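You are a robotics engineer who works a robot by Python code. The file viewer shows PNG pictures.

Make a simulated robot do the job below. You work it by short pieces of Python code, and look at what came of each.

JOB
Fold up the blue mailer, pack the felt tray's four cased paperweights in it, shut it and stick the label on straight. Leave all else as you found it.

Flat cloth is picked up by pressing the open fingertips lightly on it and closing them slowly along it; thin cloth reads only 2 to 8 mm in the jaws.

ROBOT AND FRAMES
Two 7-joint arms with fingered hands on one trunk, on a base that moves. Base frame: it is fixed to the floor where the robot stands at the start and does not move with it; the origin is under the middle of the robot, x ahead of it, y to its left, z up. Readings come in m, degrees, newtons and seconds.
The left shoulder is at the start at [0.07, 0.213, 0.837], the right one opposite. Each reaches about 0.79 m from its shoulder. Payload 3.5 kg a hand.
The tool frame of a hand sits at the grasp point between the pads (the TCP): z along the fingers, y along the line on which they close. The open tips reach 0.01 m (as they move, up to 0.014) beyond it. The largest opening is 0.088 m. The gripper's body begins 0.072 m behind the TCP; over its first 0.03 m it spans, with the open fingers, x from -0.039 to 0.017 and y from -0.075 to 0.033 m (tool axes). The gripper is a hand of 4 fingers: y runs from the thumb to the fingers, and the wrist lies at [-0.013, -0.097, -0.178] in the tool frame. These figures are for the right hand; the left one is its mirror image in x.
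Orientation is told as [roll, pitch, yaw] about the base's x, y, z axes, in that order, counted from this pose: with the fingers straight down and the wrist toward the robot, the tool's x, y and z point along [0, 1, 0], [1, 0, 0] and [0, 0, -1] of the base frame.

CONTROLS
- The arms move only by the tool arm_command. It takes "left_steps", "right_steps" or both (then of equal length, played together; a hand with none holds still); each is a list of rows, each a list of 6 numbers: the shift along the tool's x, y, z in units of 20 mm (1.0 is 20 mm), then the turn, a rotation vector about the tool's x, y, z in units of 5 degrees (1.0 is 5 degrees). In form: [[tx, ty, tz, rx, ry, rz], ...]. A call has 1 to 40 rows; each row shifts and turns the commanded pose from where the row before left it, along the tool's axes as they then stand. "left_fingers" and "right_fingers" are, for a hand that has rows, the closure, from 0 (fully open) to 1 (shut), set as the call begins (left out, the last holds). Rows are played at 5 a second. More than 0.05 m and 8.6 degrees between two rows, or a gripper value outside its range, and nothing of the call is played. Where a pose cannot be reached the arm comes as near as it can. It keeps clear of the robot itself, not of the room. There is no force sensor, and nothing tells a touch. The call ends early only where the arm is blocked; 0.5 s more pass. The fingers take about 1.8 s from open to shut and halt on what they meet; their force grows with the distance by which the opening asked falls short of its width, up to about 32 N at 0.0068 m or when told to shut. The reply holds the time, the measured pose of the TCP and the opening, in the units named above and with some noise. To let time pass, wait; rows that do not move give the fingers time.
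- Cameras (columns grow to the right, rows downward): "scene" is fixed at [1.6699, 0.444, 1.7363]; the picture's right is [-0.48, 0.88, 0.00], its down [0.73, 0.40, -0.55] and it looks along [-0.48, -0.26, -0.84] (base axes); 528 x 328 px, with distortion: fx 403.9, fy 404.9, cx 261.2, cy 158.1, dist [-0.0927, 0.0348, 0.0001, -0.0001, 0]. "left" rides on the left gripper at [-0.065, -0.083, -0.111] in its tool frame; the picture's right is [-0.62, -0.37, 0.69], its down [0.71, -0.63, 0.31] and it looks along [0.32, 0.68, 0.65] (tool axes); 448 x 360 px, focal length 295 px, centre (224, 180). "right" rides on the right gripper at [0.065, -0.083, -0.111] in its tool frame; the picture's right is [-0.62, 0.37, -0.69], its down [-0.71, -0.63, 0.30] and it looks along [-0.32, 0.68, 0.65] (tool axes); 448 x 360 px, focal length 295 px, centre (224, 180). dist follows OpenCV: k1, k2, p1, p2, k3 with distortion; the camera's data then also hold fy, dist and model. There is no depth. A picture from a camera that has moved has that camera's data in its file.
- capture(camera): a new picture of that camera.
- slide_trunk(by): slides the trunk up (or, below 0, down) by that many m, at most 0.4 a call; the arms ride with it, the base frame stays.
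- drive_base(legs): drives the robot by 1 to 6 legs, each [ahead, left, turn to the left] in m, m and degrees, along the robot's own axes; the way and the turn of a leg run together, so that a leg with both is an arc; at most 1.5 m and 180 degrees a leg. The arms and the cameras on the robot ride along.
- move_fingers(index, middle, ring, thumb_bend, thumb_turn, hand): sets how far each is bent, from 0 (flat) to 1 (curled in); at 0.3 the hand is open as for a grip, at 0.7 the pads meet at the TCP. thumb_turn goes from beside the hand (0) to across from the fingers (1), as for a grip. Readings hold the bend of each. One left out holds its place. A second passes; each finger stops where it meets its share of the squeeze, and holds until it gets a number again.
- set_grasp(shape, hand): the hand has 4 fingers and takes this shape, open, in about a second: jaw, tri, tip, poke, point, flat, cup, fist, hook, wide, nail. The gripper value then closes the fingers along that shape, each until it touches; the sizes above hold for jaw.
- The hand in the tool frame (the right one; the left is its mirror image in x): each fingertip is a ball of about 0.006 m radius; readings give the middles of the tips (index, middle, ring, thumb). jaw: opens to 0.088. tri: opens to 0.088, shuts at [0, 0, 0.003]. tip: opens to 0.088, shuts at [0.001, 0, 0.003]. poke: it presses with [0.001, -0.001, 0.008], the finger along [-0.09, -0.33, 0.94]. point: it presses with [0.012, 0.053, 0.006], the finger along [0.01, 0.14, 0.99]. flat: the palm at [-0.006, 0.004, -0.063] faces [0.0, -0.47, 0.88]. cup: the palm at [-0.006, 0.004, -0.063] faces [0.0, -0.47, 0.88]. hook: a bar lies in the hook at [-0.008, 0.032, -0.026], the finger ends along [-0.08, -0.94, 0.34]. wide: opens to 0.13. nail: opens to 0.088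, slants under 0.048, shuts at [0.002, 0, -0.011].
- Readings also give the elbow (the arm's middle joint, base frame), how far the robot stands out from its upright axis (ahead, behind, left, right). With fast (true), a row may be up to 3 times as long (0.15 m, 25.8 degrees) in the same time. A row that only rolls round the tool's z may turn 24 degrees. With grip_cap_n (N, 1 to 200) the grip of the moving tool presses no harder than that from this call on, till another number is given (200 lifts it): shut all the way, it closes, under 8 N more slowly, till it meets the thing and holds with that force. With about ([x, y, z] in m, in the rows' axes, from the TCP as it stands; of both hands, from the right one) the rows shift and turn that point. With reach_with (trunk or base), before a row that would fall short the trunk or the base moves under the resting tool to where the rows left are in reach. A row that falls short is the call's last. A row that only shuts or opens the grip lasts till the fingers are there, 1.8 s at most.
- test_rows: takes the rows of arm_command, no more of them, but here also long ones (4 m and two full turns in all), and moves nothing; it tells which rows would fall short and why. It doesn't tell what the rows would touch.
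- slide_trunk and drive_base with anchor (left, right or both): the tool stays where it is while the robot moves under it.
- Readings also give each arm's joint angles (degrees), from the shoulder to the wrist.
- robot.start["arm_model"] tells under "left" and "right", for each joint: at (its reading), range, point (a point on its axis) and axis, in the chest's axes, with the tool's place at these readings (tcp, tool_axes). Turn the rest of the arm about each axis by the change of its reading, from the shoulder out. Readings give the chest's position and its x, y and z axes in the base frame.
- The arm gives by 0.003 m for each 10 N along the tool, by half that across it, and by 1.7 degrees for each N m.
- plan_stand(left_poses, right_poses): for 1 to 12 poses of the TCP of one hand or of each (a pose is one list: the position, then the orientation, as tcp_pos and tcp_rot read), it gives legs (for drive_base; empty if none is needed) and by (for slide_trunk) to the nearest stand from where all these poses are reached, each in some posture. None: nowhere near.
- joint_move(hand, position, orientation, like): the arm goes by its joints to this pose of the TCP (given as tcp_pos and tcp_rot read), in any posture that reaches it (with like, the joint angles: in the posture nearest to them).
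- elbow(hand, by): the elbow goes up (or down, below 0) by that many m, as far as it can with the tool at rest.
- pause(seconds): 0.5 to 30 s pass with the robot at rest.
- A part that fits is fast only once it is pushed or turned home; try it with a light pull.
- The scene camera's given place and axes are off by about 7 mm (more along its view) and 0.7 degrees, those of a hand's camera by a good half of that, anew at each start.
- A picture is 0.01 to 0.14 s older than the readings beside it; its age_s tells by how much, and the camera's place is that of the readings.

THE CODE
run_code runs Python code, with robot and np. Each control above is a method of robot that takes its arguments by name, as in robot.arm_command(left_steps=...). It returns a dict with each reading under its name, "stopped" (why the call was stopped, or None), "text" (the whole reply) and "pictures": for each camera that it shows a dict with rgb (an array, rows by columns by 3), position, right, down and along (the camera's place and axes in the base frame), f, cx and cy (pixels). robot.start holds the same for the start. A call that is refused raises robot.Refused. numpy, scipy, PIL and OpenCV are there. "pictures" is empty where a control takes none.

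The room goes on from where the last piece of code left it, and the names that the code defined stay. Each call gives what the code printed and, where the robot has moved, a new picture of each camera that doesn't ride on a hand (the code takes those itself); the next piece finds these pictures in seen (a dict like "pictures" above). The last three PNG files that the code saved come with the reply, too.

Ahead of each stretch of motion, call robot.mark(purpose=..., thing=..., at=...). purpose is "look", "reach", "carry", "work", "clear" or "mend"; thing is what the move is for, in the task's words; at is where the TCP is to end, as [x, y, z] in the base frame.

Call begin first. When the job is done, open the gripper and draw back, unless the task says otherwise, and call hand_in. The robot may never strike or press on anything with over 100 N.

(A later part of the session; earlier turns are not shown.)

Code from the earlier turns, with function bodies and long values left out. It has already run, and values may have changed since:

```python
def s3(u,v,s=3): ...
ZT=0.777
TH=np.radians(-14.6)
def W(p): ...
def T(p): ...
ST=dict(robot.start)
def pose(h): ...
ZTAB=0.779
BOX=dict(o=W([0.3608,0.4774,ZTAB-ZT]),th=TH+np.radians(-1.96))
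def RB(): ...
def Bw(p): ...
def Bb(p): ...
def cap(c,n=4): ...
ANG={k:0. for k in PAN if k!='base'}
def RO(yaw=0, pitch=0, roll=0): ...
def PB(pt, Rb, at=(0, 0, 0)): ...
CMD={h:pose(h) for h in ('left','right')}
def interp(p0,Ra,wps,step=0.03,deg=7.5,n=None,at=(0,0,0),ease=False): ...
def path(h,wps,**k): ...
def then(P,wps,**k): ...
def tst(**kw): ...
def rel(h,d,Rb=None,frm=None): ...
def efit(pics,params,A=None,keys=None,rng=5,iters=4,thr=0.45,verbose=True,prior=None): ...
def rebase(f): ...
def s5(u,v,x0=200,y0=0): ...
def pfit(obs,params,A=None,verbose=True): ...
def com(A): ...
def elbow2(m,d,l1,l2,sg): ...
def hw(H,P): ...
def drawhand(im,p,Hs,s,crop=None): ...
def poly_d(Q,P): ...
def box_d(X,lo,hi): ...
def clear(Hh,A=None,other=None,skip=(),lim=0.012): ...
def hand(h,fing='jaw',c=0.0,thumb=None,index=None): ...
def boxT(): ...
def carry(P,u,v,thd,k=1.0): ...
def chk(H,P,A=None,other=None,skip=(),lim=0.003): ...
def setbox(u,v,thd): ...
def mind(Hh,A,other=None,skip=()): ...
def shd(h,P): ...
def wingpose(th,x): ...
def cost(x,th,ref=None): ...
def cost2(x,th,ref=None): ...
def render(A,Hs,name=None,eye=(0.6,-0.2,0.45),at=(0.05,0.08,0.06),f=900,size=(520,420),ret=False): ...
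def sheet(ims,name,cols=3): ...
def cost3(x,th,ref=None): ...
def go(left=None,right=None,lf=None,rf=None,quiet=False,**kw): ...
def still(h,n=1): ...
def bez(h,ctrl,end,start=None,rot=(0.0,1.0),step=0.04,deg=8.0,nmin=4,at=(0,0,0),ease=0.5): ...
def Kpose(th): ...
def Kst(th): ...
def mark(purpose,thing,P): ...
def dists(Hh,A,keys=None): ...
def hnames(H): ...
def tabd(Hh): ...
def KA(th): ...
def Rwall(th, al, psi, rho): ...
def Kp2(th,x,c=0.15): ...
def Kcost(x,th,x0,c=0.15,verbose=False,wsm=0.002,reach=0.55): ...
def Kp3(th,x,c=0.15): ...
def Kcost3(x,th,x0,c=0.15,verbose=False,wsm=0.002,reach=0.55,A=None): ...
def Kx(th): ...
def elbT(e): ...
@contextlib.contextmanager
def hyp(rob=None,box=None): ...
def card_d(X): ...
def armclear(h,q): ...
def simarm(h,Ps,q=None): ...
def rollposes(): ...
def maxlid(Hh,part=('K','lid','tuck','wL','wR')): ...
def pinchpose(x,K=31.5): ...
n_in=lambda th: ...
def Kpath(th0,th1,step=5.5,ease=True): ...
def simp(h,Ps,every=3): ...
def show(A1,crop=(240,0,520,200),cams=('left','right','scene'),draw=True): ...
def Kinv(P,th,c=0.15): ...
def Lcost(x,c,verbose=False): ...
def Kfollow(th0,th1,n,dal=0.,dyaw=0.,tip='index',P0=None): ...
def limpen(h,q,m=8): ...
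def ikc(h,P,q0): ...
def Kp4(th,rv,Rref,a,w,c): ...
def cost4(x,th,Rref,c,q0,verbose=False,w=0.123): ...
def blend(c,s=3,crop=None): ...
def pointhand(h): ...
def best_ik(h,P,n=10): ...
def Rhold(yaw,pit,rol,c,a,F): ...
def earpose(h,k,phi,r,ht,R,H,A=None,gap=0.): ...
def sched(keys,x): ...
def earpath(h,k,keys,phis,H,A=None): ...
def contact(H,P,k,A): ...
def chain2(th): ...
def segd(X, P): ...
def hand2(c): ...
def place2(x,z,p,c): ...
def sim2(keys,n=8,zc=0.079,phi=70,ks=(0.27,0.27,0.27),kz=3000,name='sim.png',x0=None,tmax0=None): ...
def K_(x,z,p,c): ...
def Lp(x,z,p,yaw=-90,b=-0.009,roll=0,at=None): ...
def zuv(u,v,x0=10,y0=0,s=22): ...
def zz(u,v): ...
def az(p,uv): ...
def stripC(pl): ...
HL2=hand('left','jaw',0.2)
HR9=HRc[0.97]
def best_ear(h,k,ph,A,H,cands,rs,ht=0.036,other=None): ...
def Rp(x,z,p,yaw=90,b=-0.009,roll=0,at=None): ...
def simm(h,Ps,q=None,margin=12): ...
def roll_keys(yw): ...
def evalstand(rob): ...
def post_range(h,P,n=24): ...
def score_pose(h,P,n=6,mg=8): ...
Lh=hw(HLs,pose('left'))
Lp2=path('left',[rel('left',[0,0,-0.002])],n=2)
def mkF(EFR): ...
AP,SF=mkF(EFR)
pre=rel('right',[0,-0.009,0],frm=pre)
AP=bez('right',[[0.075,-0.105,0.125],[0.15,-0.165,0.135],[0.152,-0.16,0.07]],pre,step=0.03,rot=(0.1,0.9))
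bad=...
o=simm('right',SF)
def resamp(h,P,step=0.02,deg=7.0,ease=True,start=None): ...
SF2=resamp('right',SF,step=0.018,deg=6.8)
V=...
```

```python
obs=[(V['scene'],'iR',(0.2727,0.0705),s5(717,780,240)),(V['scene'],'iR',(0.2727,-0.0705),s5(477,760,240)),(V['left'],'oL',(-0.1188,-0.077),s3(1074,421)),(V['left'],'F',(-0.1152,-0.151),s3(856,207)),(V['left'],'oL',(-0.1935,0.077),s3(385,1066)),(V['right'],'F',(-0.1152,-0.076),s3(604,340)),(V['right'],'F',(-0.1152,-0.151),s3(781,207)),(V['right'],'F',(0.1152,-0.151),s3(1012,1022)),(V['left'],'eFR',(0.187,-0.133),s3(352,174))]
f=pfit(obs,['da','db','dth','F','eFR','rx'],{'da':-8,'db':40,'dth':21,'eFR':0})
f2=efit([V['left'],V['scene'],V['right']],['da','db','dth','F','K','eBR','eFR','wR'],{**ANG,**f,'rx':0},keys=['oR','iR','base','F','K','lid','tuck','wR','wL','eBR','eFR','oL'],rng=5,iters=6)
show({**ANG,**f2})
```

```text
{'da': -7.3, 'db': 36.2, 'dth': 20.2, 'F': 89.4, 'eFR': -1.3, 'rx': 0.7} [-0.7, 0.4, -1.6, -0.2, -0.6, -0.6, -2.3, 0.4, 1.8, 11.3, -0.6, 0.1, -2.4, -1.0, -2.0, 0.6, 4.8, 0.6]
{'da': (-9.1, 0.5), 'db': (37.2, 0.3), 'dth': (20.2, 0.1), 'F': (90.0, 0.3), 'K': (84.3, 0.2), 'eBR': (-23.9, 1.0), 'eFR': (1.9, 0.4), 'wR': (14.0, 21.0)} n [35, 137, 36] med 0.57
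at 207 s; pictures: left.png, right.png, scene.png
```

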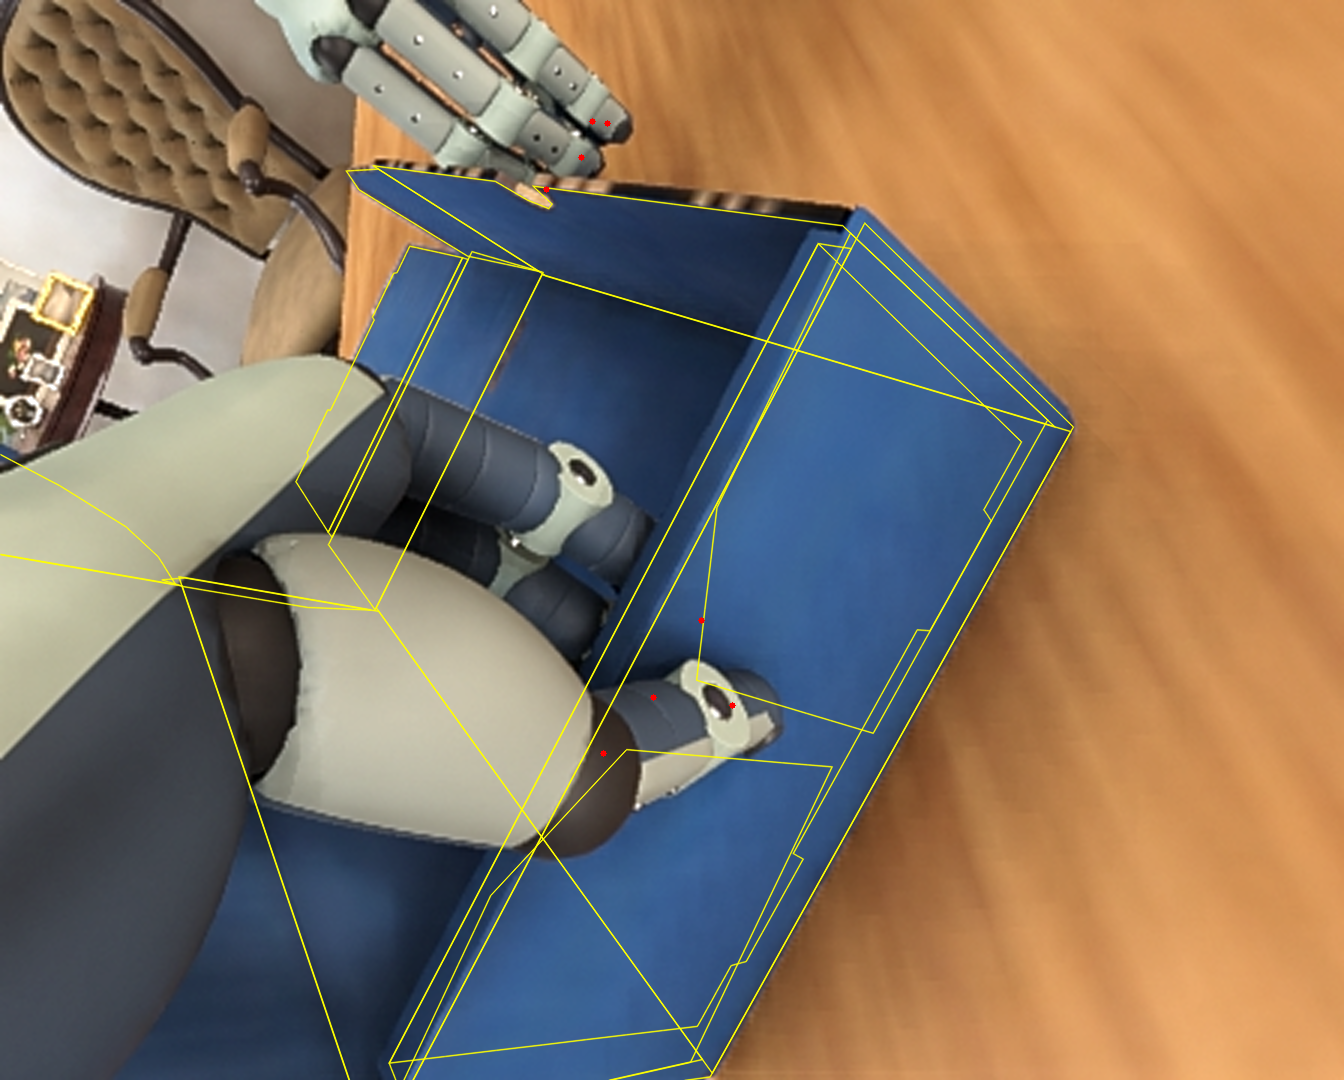

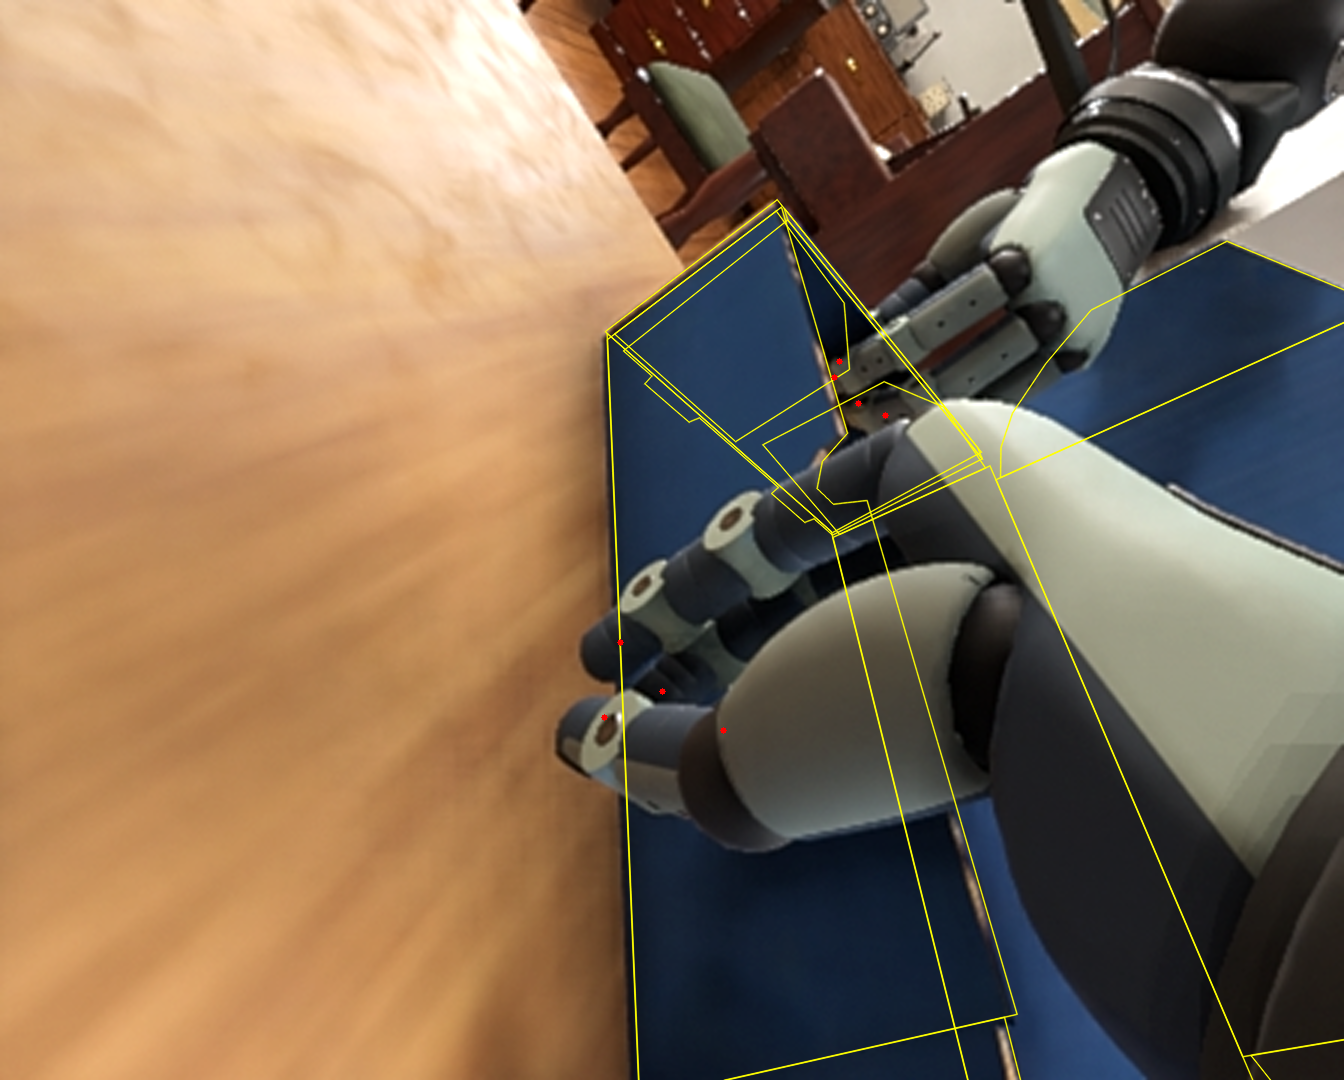

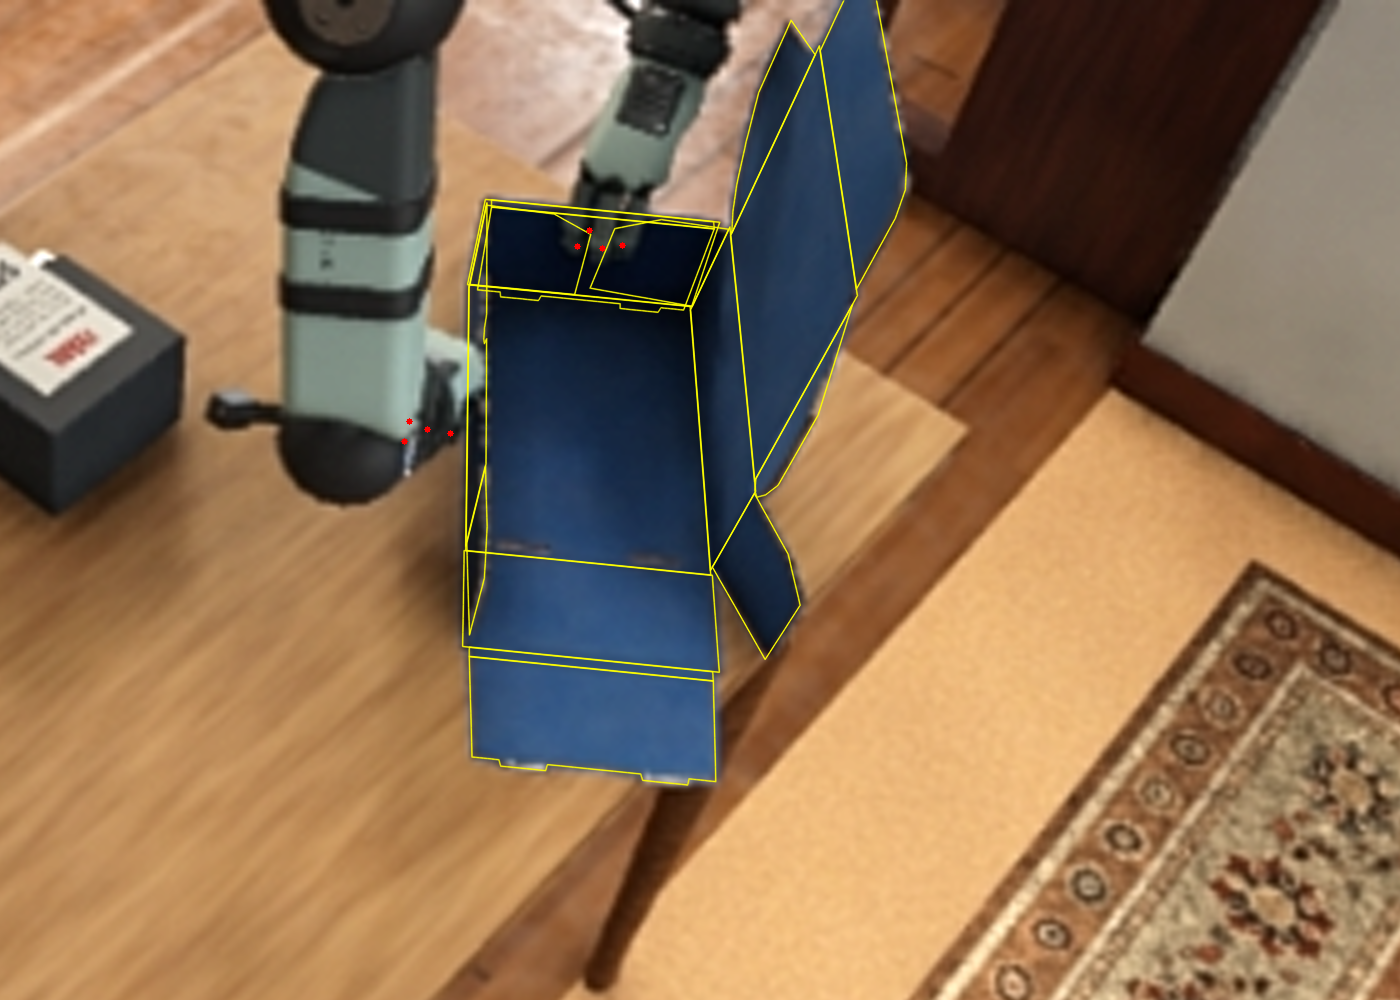

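```python
rebase(f2);ANG.update(F=85,K=84.5,eFR=-4,eBR=-23);print(boxT())
print(Bb(CMD['left'][0]),Bb(CMD['right'][0]),T(CMD['left'][0]))
with hyp(box=(0.14,0.378,25)):
    sb=PB([0.150,-0.165,0.040],RO(15,2,0));tgtL=Bw([-0.1158,-0.006,0])
PR=bez('right',[Bb(CMD['right'][0])+[0.01,-0.045,0.0]],sb,step=0.02,rot=(0.15,1.0))
print(len(PR),chk(HR9,PR[2:],lim=0.01))
pL,RL=CMD['left'];d=tgtL-pL;d[2]=0;print(d)
PL=[CMD['left']]*2+[(pL+[0,0,0.003],RL),(pL+[0,0,0.005],RL)]
PL=then(PL,[(pL+0.55*d+[0,0,0.0055],RL)],n=max(4,len(PR)-4),ease=True)
o=simm('right',PR);print('card',round(min(x[2] for x in o),3))
if tst(left=PL,right=PR):
    mark('mend','blue mailer',PL)
    go(left=PL,right=PR)
    V={c:cap(c,4) for c in ('left','right','scene')};show({**ANG,'da':0.55*(RB().T@d)[0]*1e3,'db':0.55*(RB().T@d)[1]*1e3},cams=('left','scene'))
```

```text
(np.float64(0.1732), np.float64(0.4178), np.float64(36.9))
[-0.11441204 -0.00263637  0.0535    ] [ 0.05886513 -0.11746188  0.03942266] [0.08329105 0.34695838 0.0555    ]
11 {}
[-0.05011205 -0.01106088  0.        ]
card 0.233
every row is in reach
left tcp [-0.1453  0.0003  0.0615] err mm [-3.  -1.9  2.5] deg [-0.1 -0.2 -0.2] gap 0.003 bend [0.69, 0.68, 0.7, 0.68, 1.0] 
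   tips [[-140.2, -9.0, 59.2], [-134.6, 6.4, 57.4], [-130.6, 19.2, 62.3], [-153.3, 6.5, 59.0]] q [95.3, 43.4, 30.1, 96.7, 2.9, -19.7, -122.1] elbow [-0.38 -0.02  0.49]
right tcp [ 0.0614 -0.2023  0.0416] err mm [-0.9  2.   1.6] deg [0.3 0.1 0.2] gap 0.0034 bend [0.68, 0.69, 0.68, 0.68, 1.0] 
   tips [[56.6, -195.3, 38.3], [69.7, -195.2, 38.2], [83.9, -192.4, 40.0], [61.4, -210.3, 39.1]] q [87.8, 0.9, 12.2, 124.7, -21.8, 70.0, -49.8] elbow [ 0.21 -0.2   0.45]
t 210.9 chest z 1.2703
at 211 s; pictures: scene, left.png, scene.png
```

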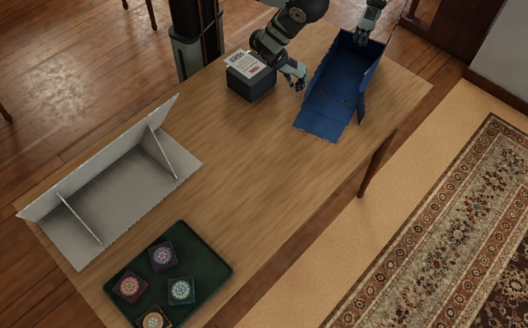

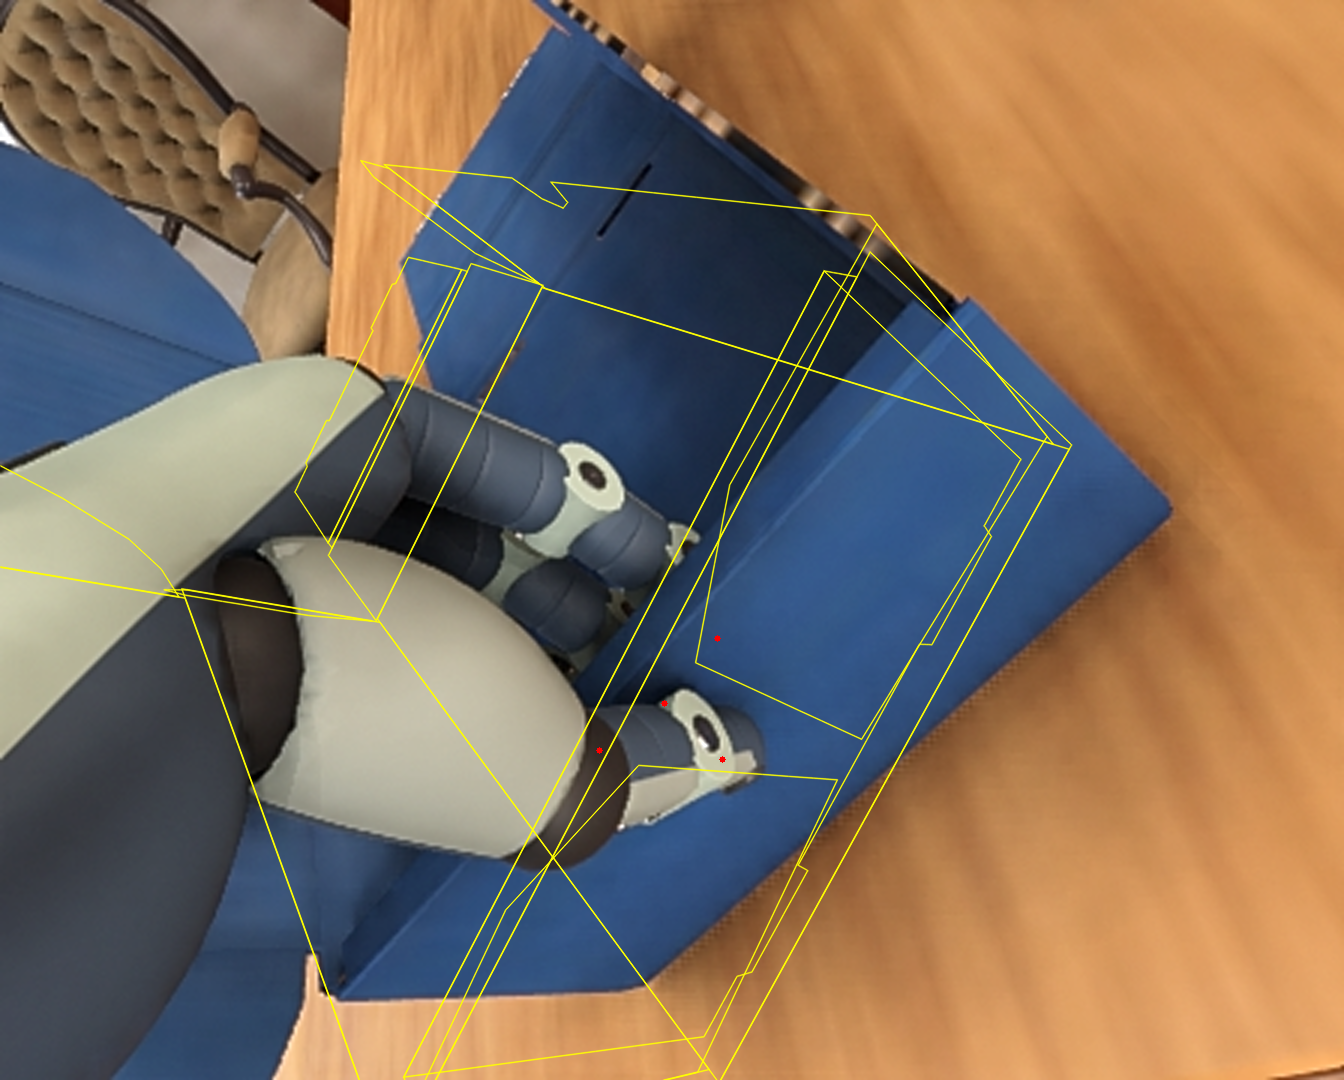

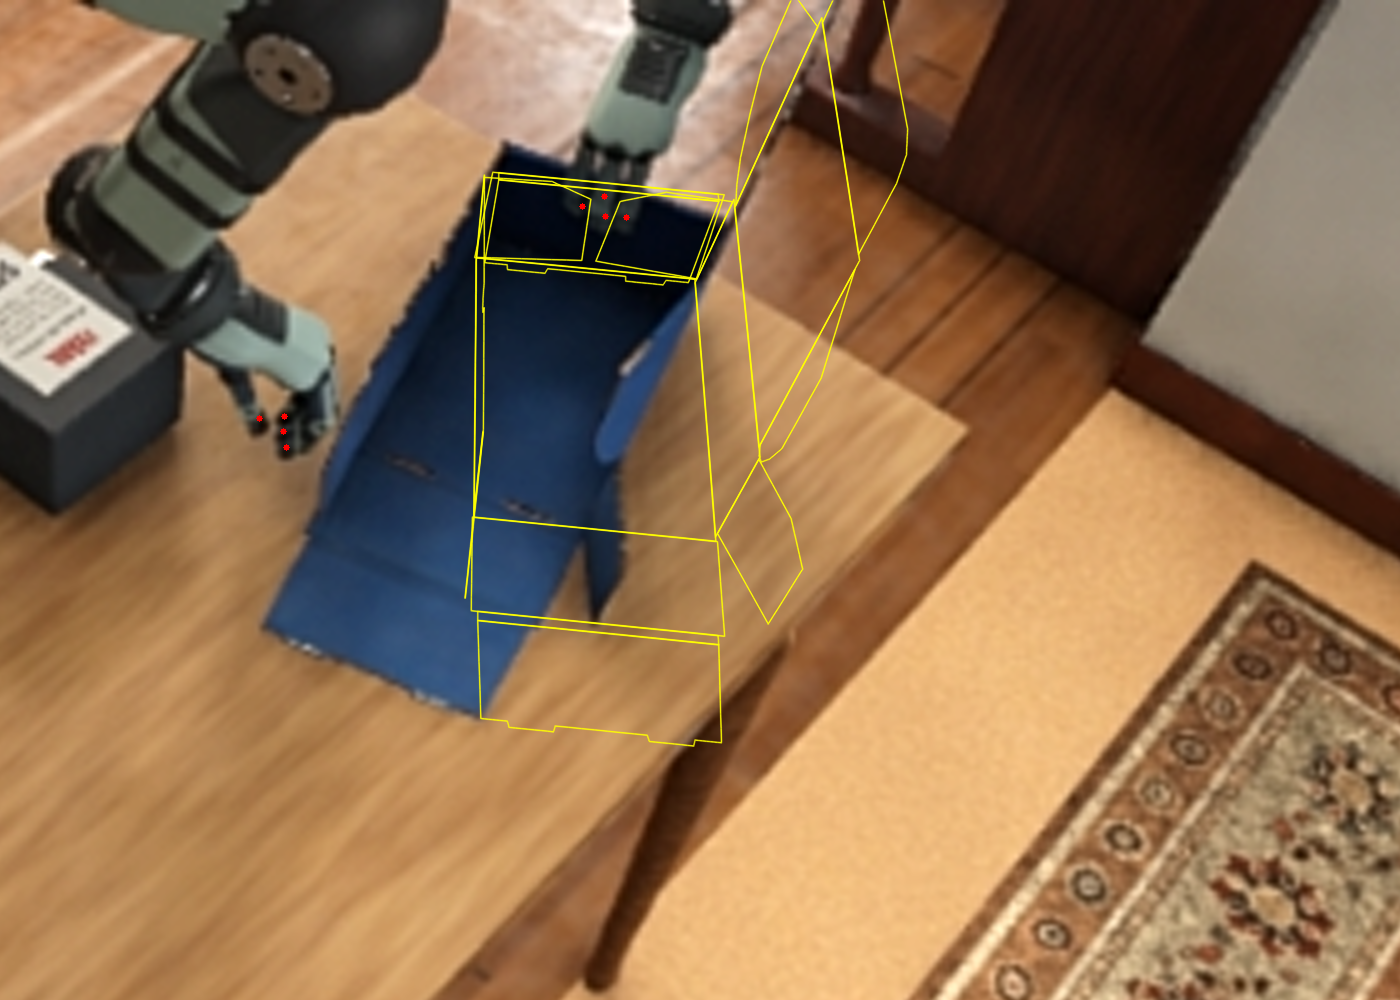

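```python
# box pose implied by the left hand
pL,RL=CMD['left']
with hyp(box=(0.14,0.378,26.5)):
    Pt=PB([-0.1158,-0.006,0.0585],RO(-90,0,0))
PL=path('left',[Pt],n=6,ease=True)
if tst(left=PL):
    mark('carry','blue mailer',PL)
    go(left=PL)
    BOX['o']=W([0.14,0.378,ZTAB-ZT]);BOX['th']=TH+np.radians(26.5)
    V={c:cap(c,4) for c in ('left','right','scene')}
    f2=efit([V['left'],V['scene'],V['right']],['da','db','dth','F','K','eBR','eFR'],{**ANG,'F':89},keys=['oR','iR','base','F','K','lid','tuck','wR','wL','eBR','eFR','oL'],rng=6,iters=8)
    show({**ANG,**f2})
```

```text
every row is in reach
left tcp [-0.1681  0.0012  0.0602] err mm [-2.7 -2.   1.7] deg [-0.1 -0.1 -0.1] gap 0.003 bend [0.68, 0.67, 0.71, 0.68, 1.0] 
   tips [[-160.9, -7.4, 56.9], [-158.7, 9.0, 56.1], [-156.9, 22.2, 62.0], [-176.2, 1.8, 57.9]] q [95.8, 49.5, 29.2, 100.5, 1.6, -13.9, -118.8] elbow [-0.41 -0.04  0.49]
right tcp [ 0.0611 -0.2027  0.0413] err mm [-1.2  1.6  1.3] deg [0.3 0.1 0.2] gap 0.0034 bend [0.68, 0.69, 0.68, 0.68, 1.0] 
   tips [[56.3, -195.8, 38.0], [69.4, -195.6, 37.9], [83.7, -192.9, 39.7], [61.1, -210.8, 38.8]] q [87.7, 0.8, 12.1, 124.6, -21.9, 70.1, -49.8] elbow [ 0.21 -0.2   0.45]
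t 212.6 chest z 1.2703
{'da': (-5.7, 0.2), 'db': (9.2, 0.3), 'dth': (3.7, 0.1), 'F': (88.2, 0.3), 'K': (88.1, 0.3), 'eBR': (-22.4, 0.7), 'eFR': (2.0, 0.6)} n [38, 285, 38] med 0.73
at 213 s; pictures: scene, left.png, right.png, scene.png
```

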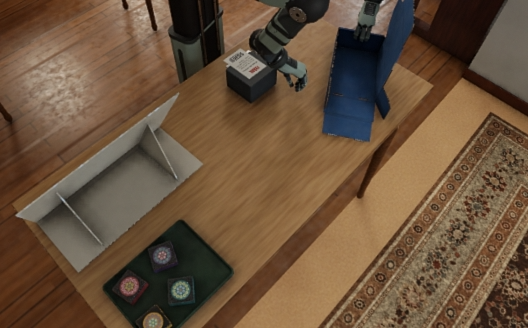

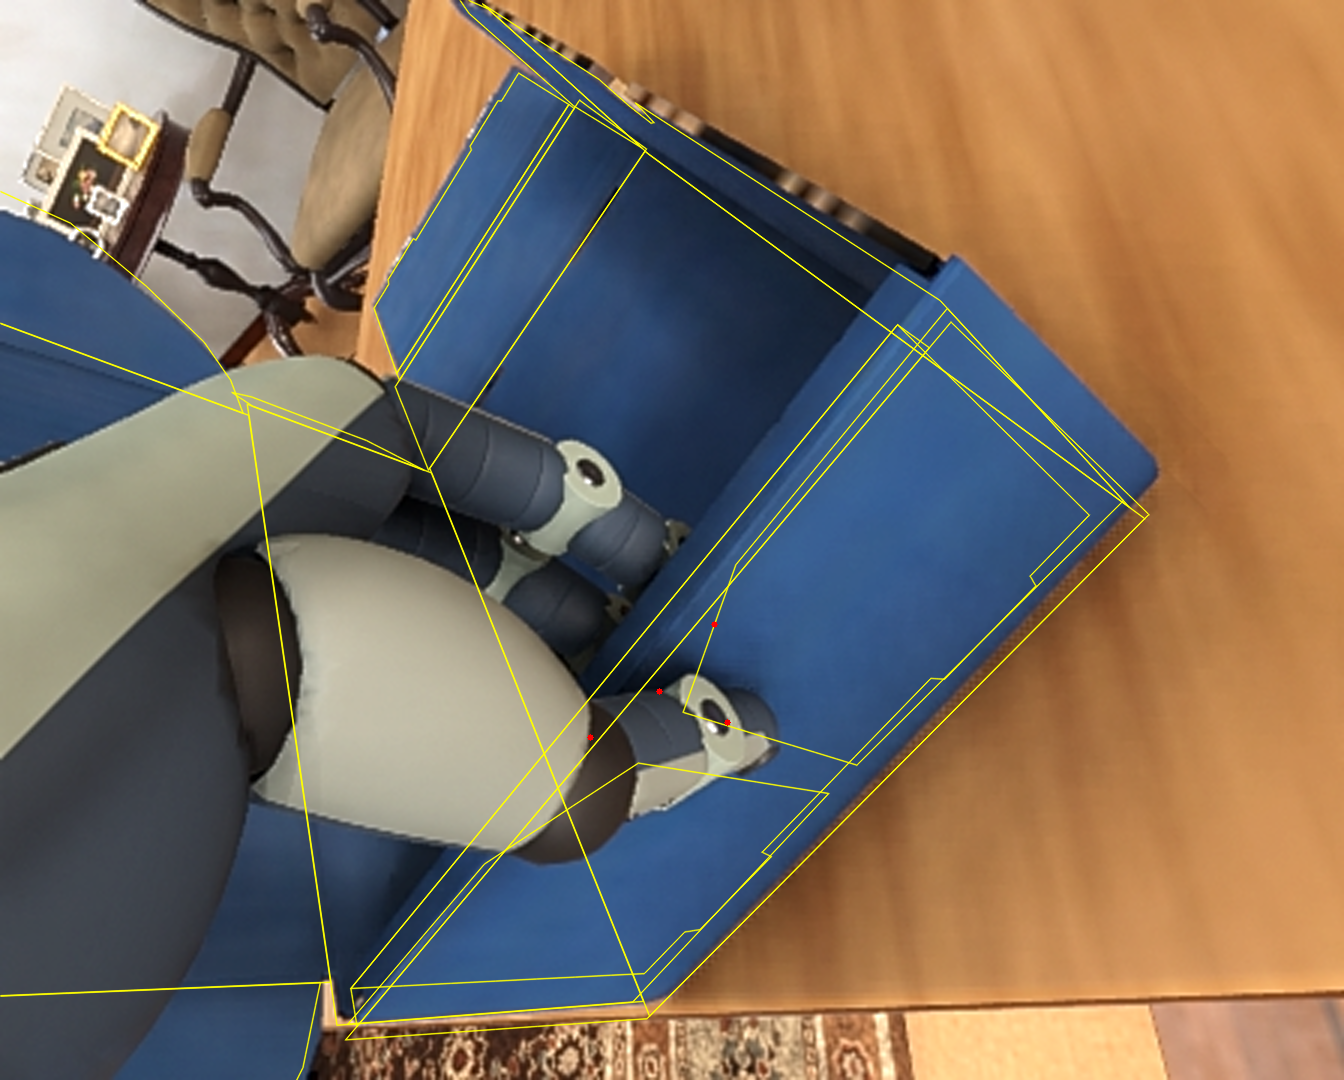

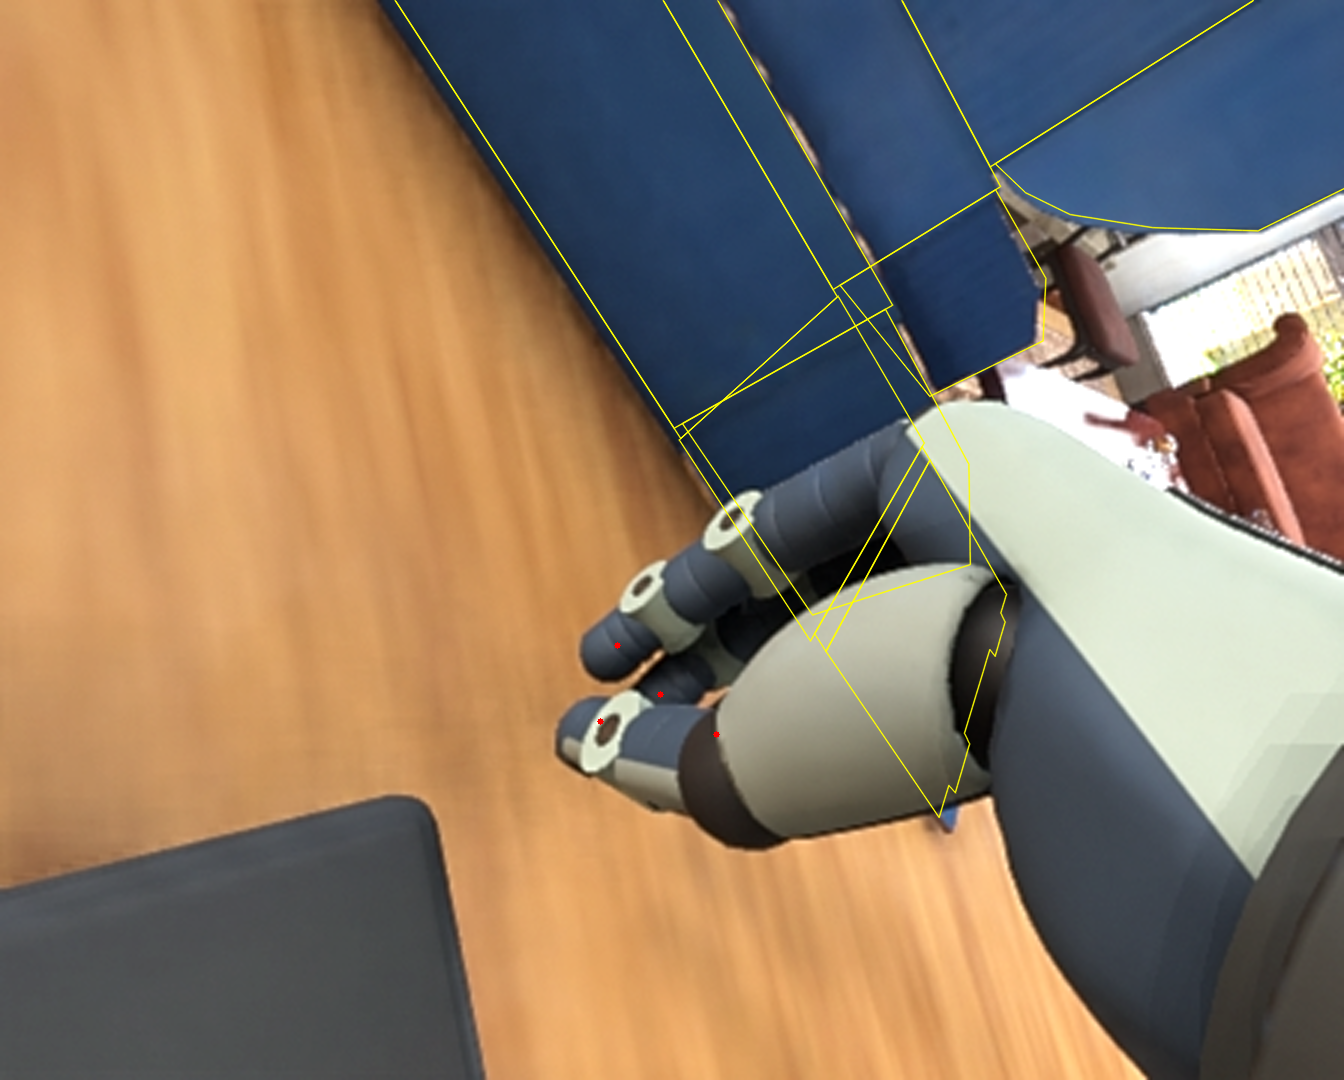

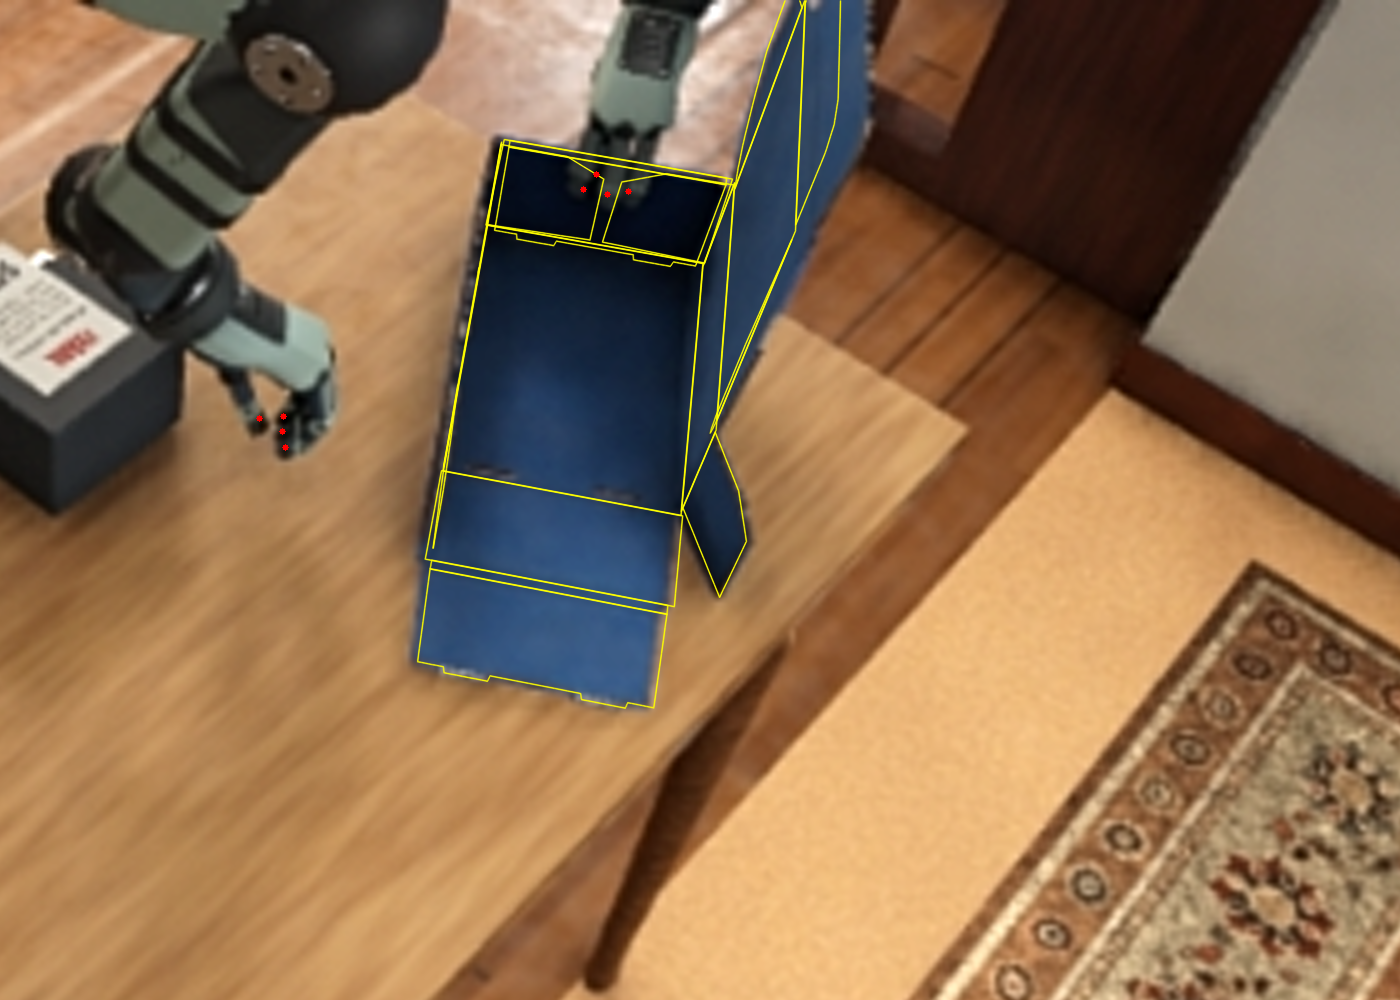

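```python
rebase({'da':-4.5,'db':6.5,'dth':3.5});ANG.update(F=86,K=85,eFR=-1);print(boxT(),Bb(CMD['left'][0]))
p0=Bb(CMD['left'][0])
Ph0=PB([-0.046,-0.006,0.022],RO(-90,0,0));Ph=PB([-0.046,-0.006,0.0045],RO(-90,0,0))
PL=[CMD['left'],rel('left',[0,0,0.008])]
PL+=bez('left',[[p0[0]-0.002,p0[1],0.125],[-0.05,-0.006,0.145],[-0.046,-0.006,0.09]],Ph0,start=PL[-1],step=0.028)
n1=len(PL);PL=then(PL,[Ph],n=3)+[Ph];print(len(PL))
bad=False
for i,p in enumerate(PL[:n1]):
    cc=round(max(0.2,0.85-(i-0.0)*0.111),1)
    c_=clear(hw(hand('left','jaw',cc),p),None,hw(HR9,pose('right')),lim=0.006)
    if c_: print(i,cc,c_)
    if i>2 and c_ and min(c_.values())<3: bad=True
print(clear(hw(HL2,Ph),lim=0.015))
if not bad and tst(left=PL):
    mark('reach','base of the blue mailer',PL)
    go(left=PL,lf=0.2,grip_cap_n=200)
    V={c:cap(c,4) for c in ('left','right','scene')}
    f2=efit([V['left'],V['scene'],V['right']],['da','db','dth','F','K','eBR','eFR'],ANG,keys=['oR','iR','base','F','K','lid','tuck','wR','wL','eBR','eFR','oL'],rng=6,iters=8)
    show({**ANG,**f2})
```

```text
(np.float64(0.1331), np.float64(0.3818), np.float64(30.0)) [-0.11185551 -0.00568198  0.0585    ]
15
0 0.8 {'thumb-eFL': 3.6, 'thumb-oL': -0.4}
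1 0.7 {'thumb-oL': 3.9}
{'index-base': -6.2, 'middle-base': -6.5, 'ring-base': -6.2, 'thumb-base': -6.6, 'wrist-sL': 13.1, 'thumb-iL': 14.8, 'wrist-iL': 13.7, 'index-table': -6.2, 'middle-table': -6.2, 'ring-table': -4.3, 'thumb-table': -6.8}
every row is in reach
left tcp [-0.0453 -0.0077  0.0118] err mm [ 0.7 -1.7  7.3] deg [ 0.6 -0.8 -0.1] gap 0.0698 bend [0.38, 0.4, 0.38, 0.38, 0.99] 
   tips [[-3.7, -12.3, 8.7], [-6.1, 1.7, 9.1], [-3.0, 15.6, 12.0], [-89.1, -6.2, 8.7]] q [82.9, 37.2, 35.5, 91.3, -4.2, -6.5, -111.1] elbow [-0.29 -0.05  0.44]
right tcp [ 0.1408 -0.1836  0.0398] err mm [ 1.6  0.6 -0.2] deg [0.3 0.2 0.2] gap 0.0034 bend [0.68, 0.69, 0.68, 0.68, 1.0] 
   tips [[135.2, -177.3, 36.5], [148.2, -175.5, 36.4], [162.0, -171.1, 38.2], [141.8, -191.6, 37.3]] q [87.3, 0.7, 11.8, 123.9, -22.2, 69.7, -49.7] elbow [ 0.29 -0.17  0.45]
t 217.7 chest z 1.2725
{'da': (-6.4, 0.6), 'db': (16.2, 0.6), 'dth': (2.9, 0.1), 'F': (81.6, 0.4), 'K': (94.4, 0.3), 'eBR': (4.3, 1.1), 'eFR': (4.0, 0.7)} n [14, 155, 37] med 1.06
at 218 s; pictures: scene, left.png, right.png, scene.png
```

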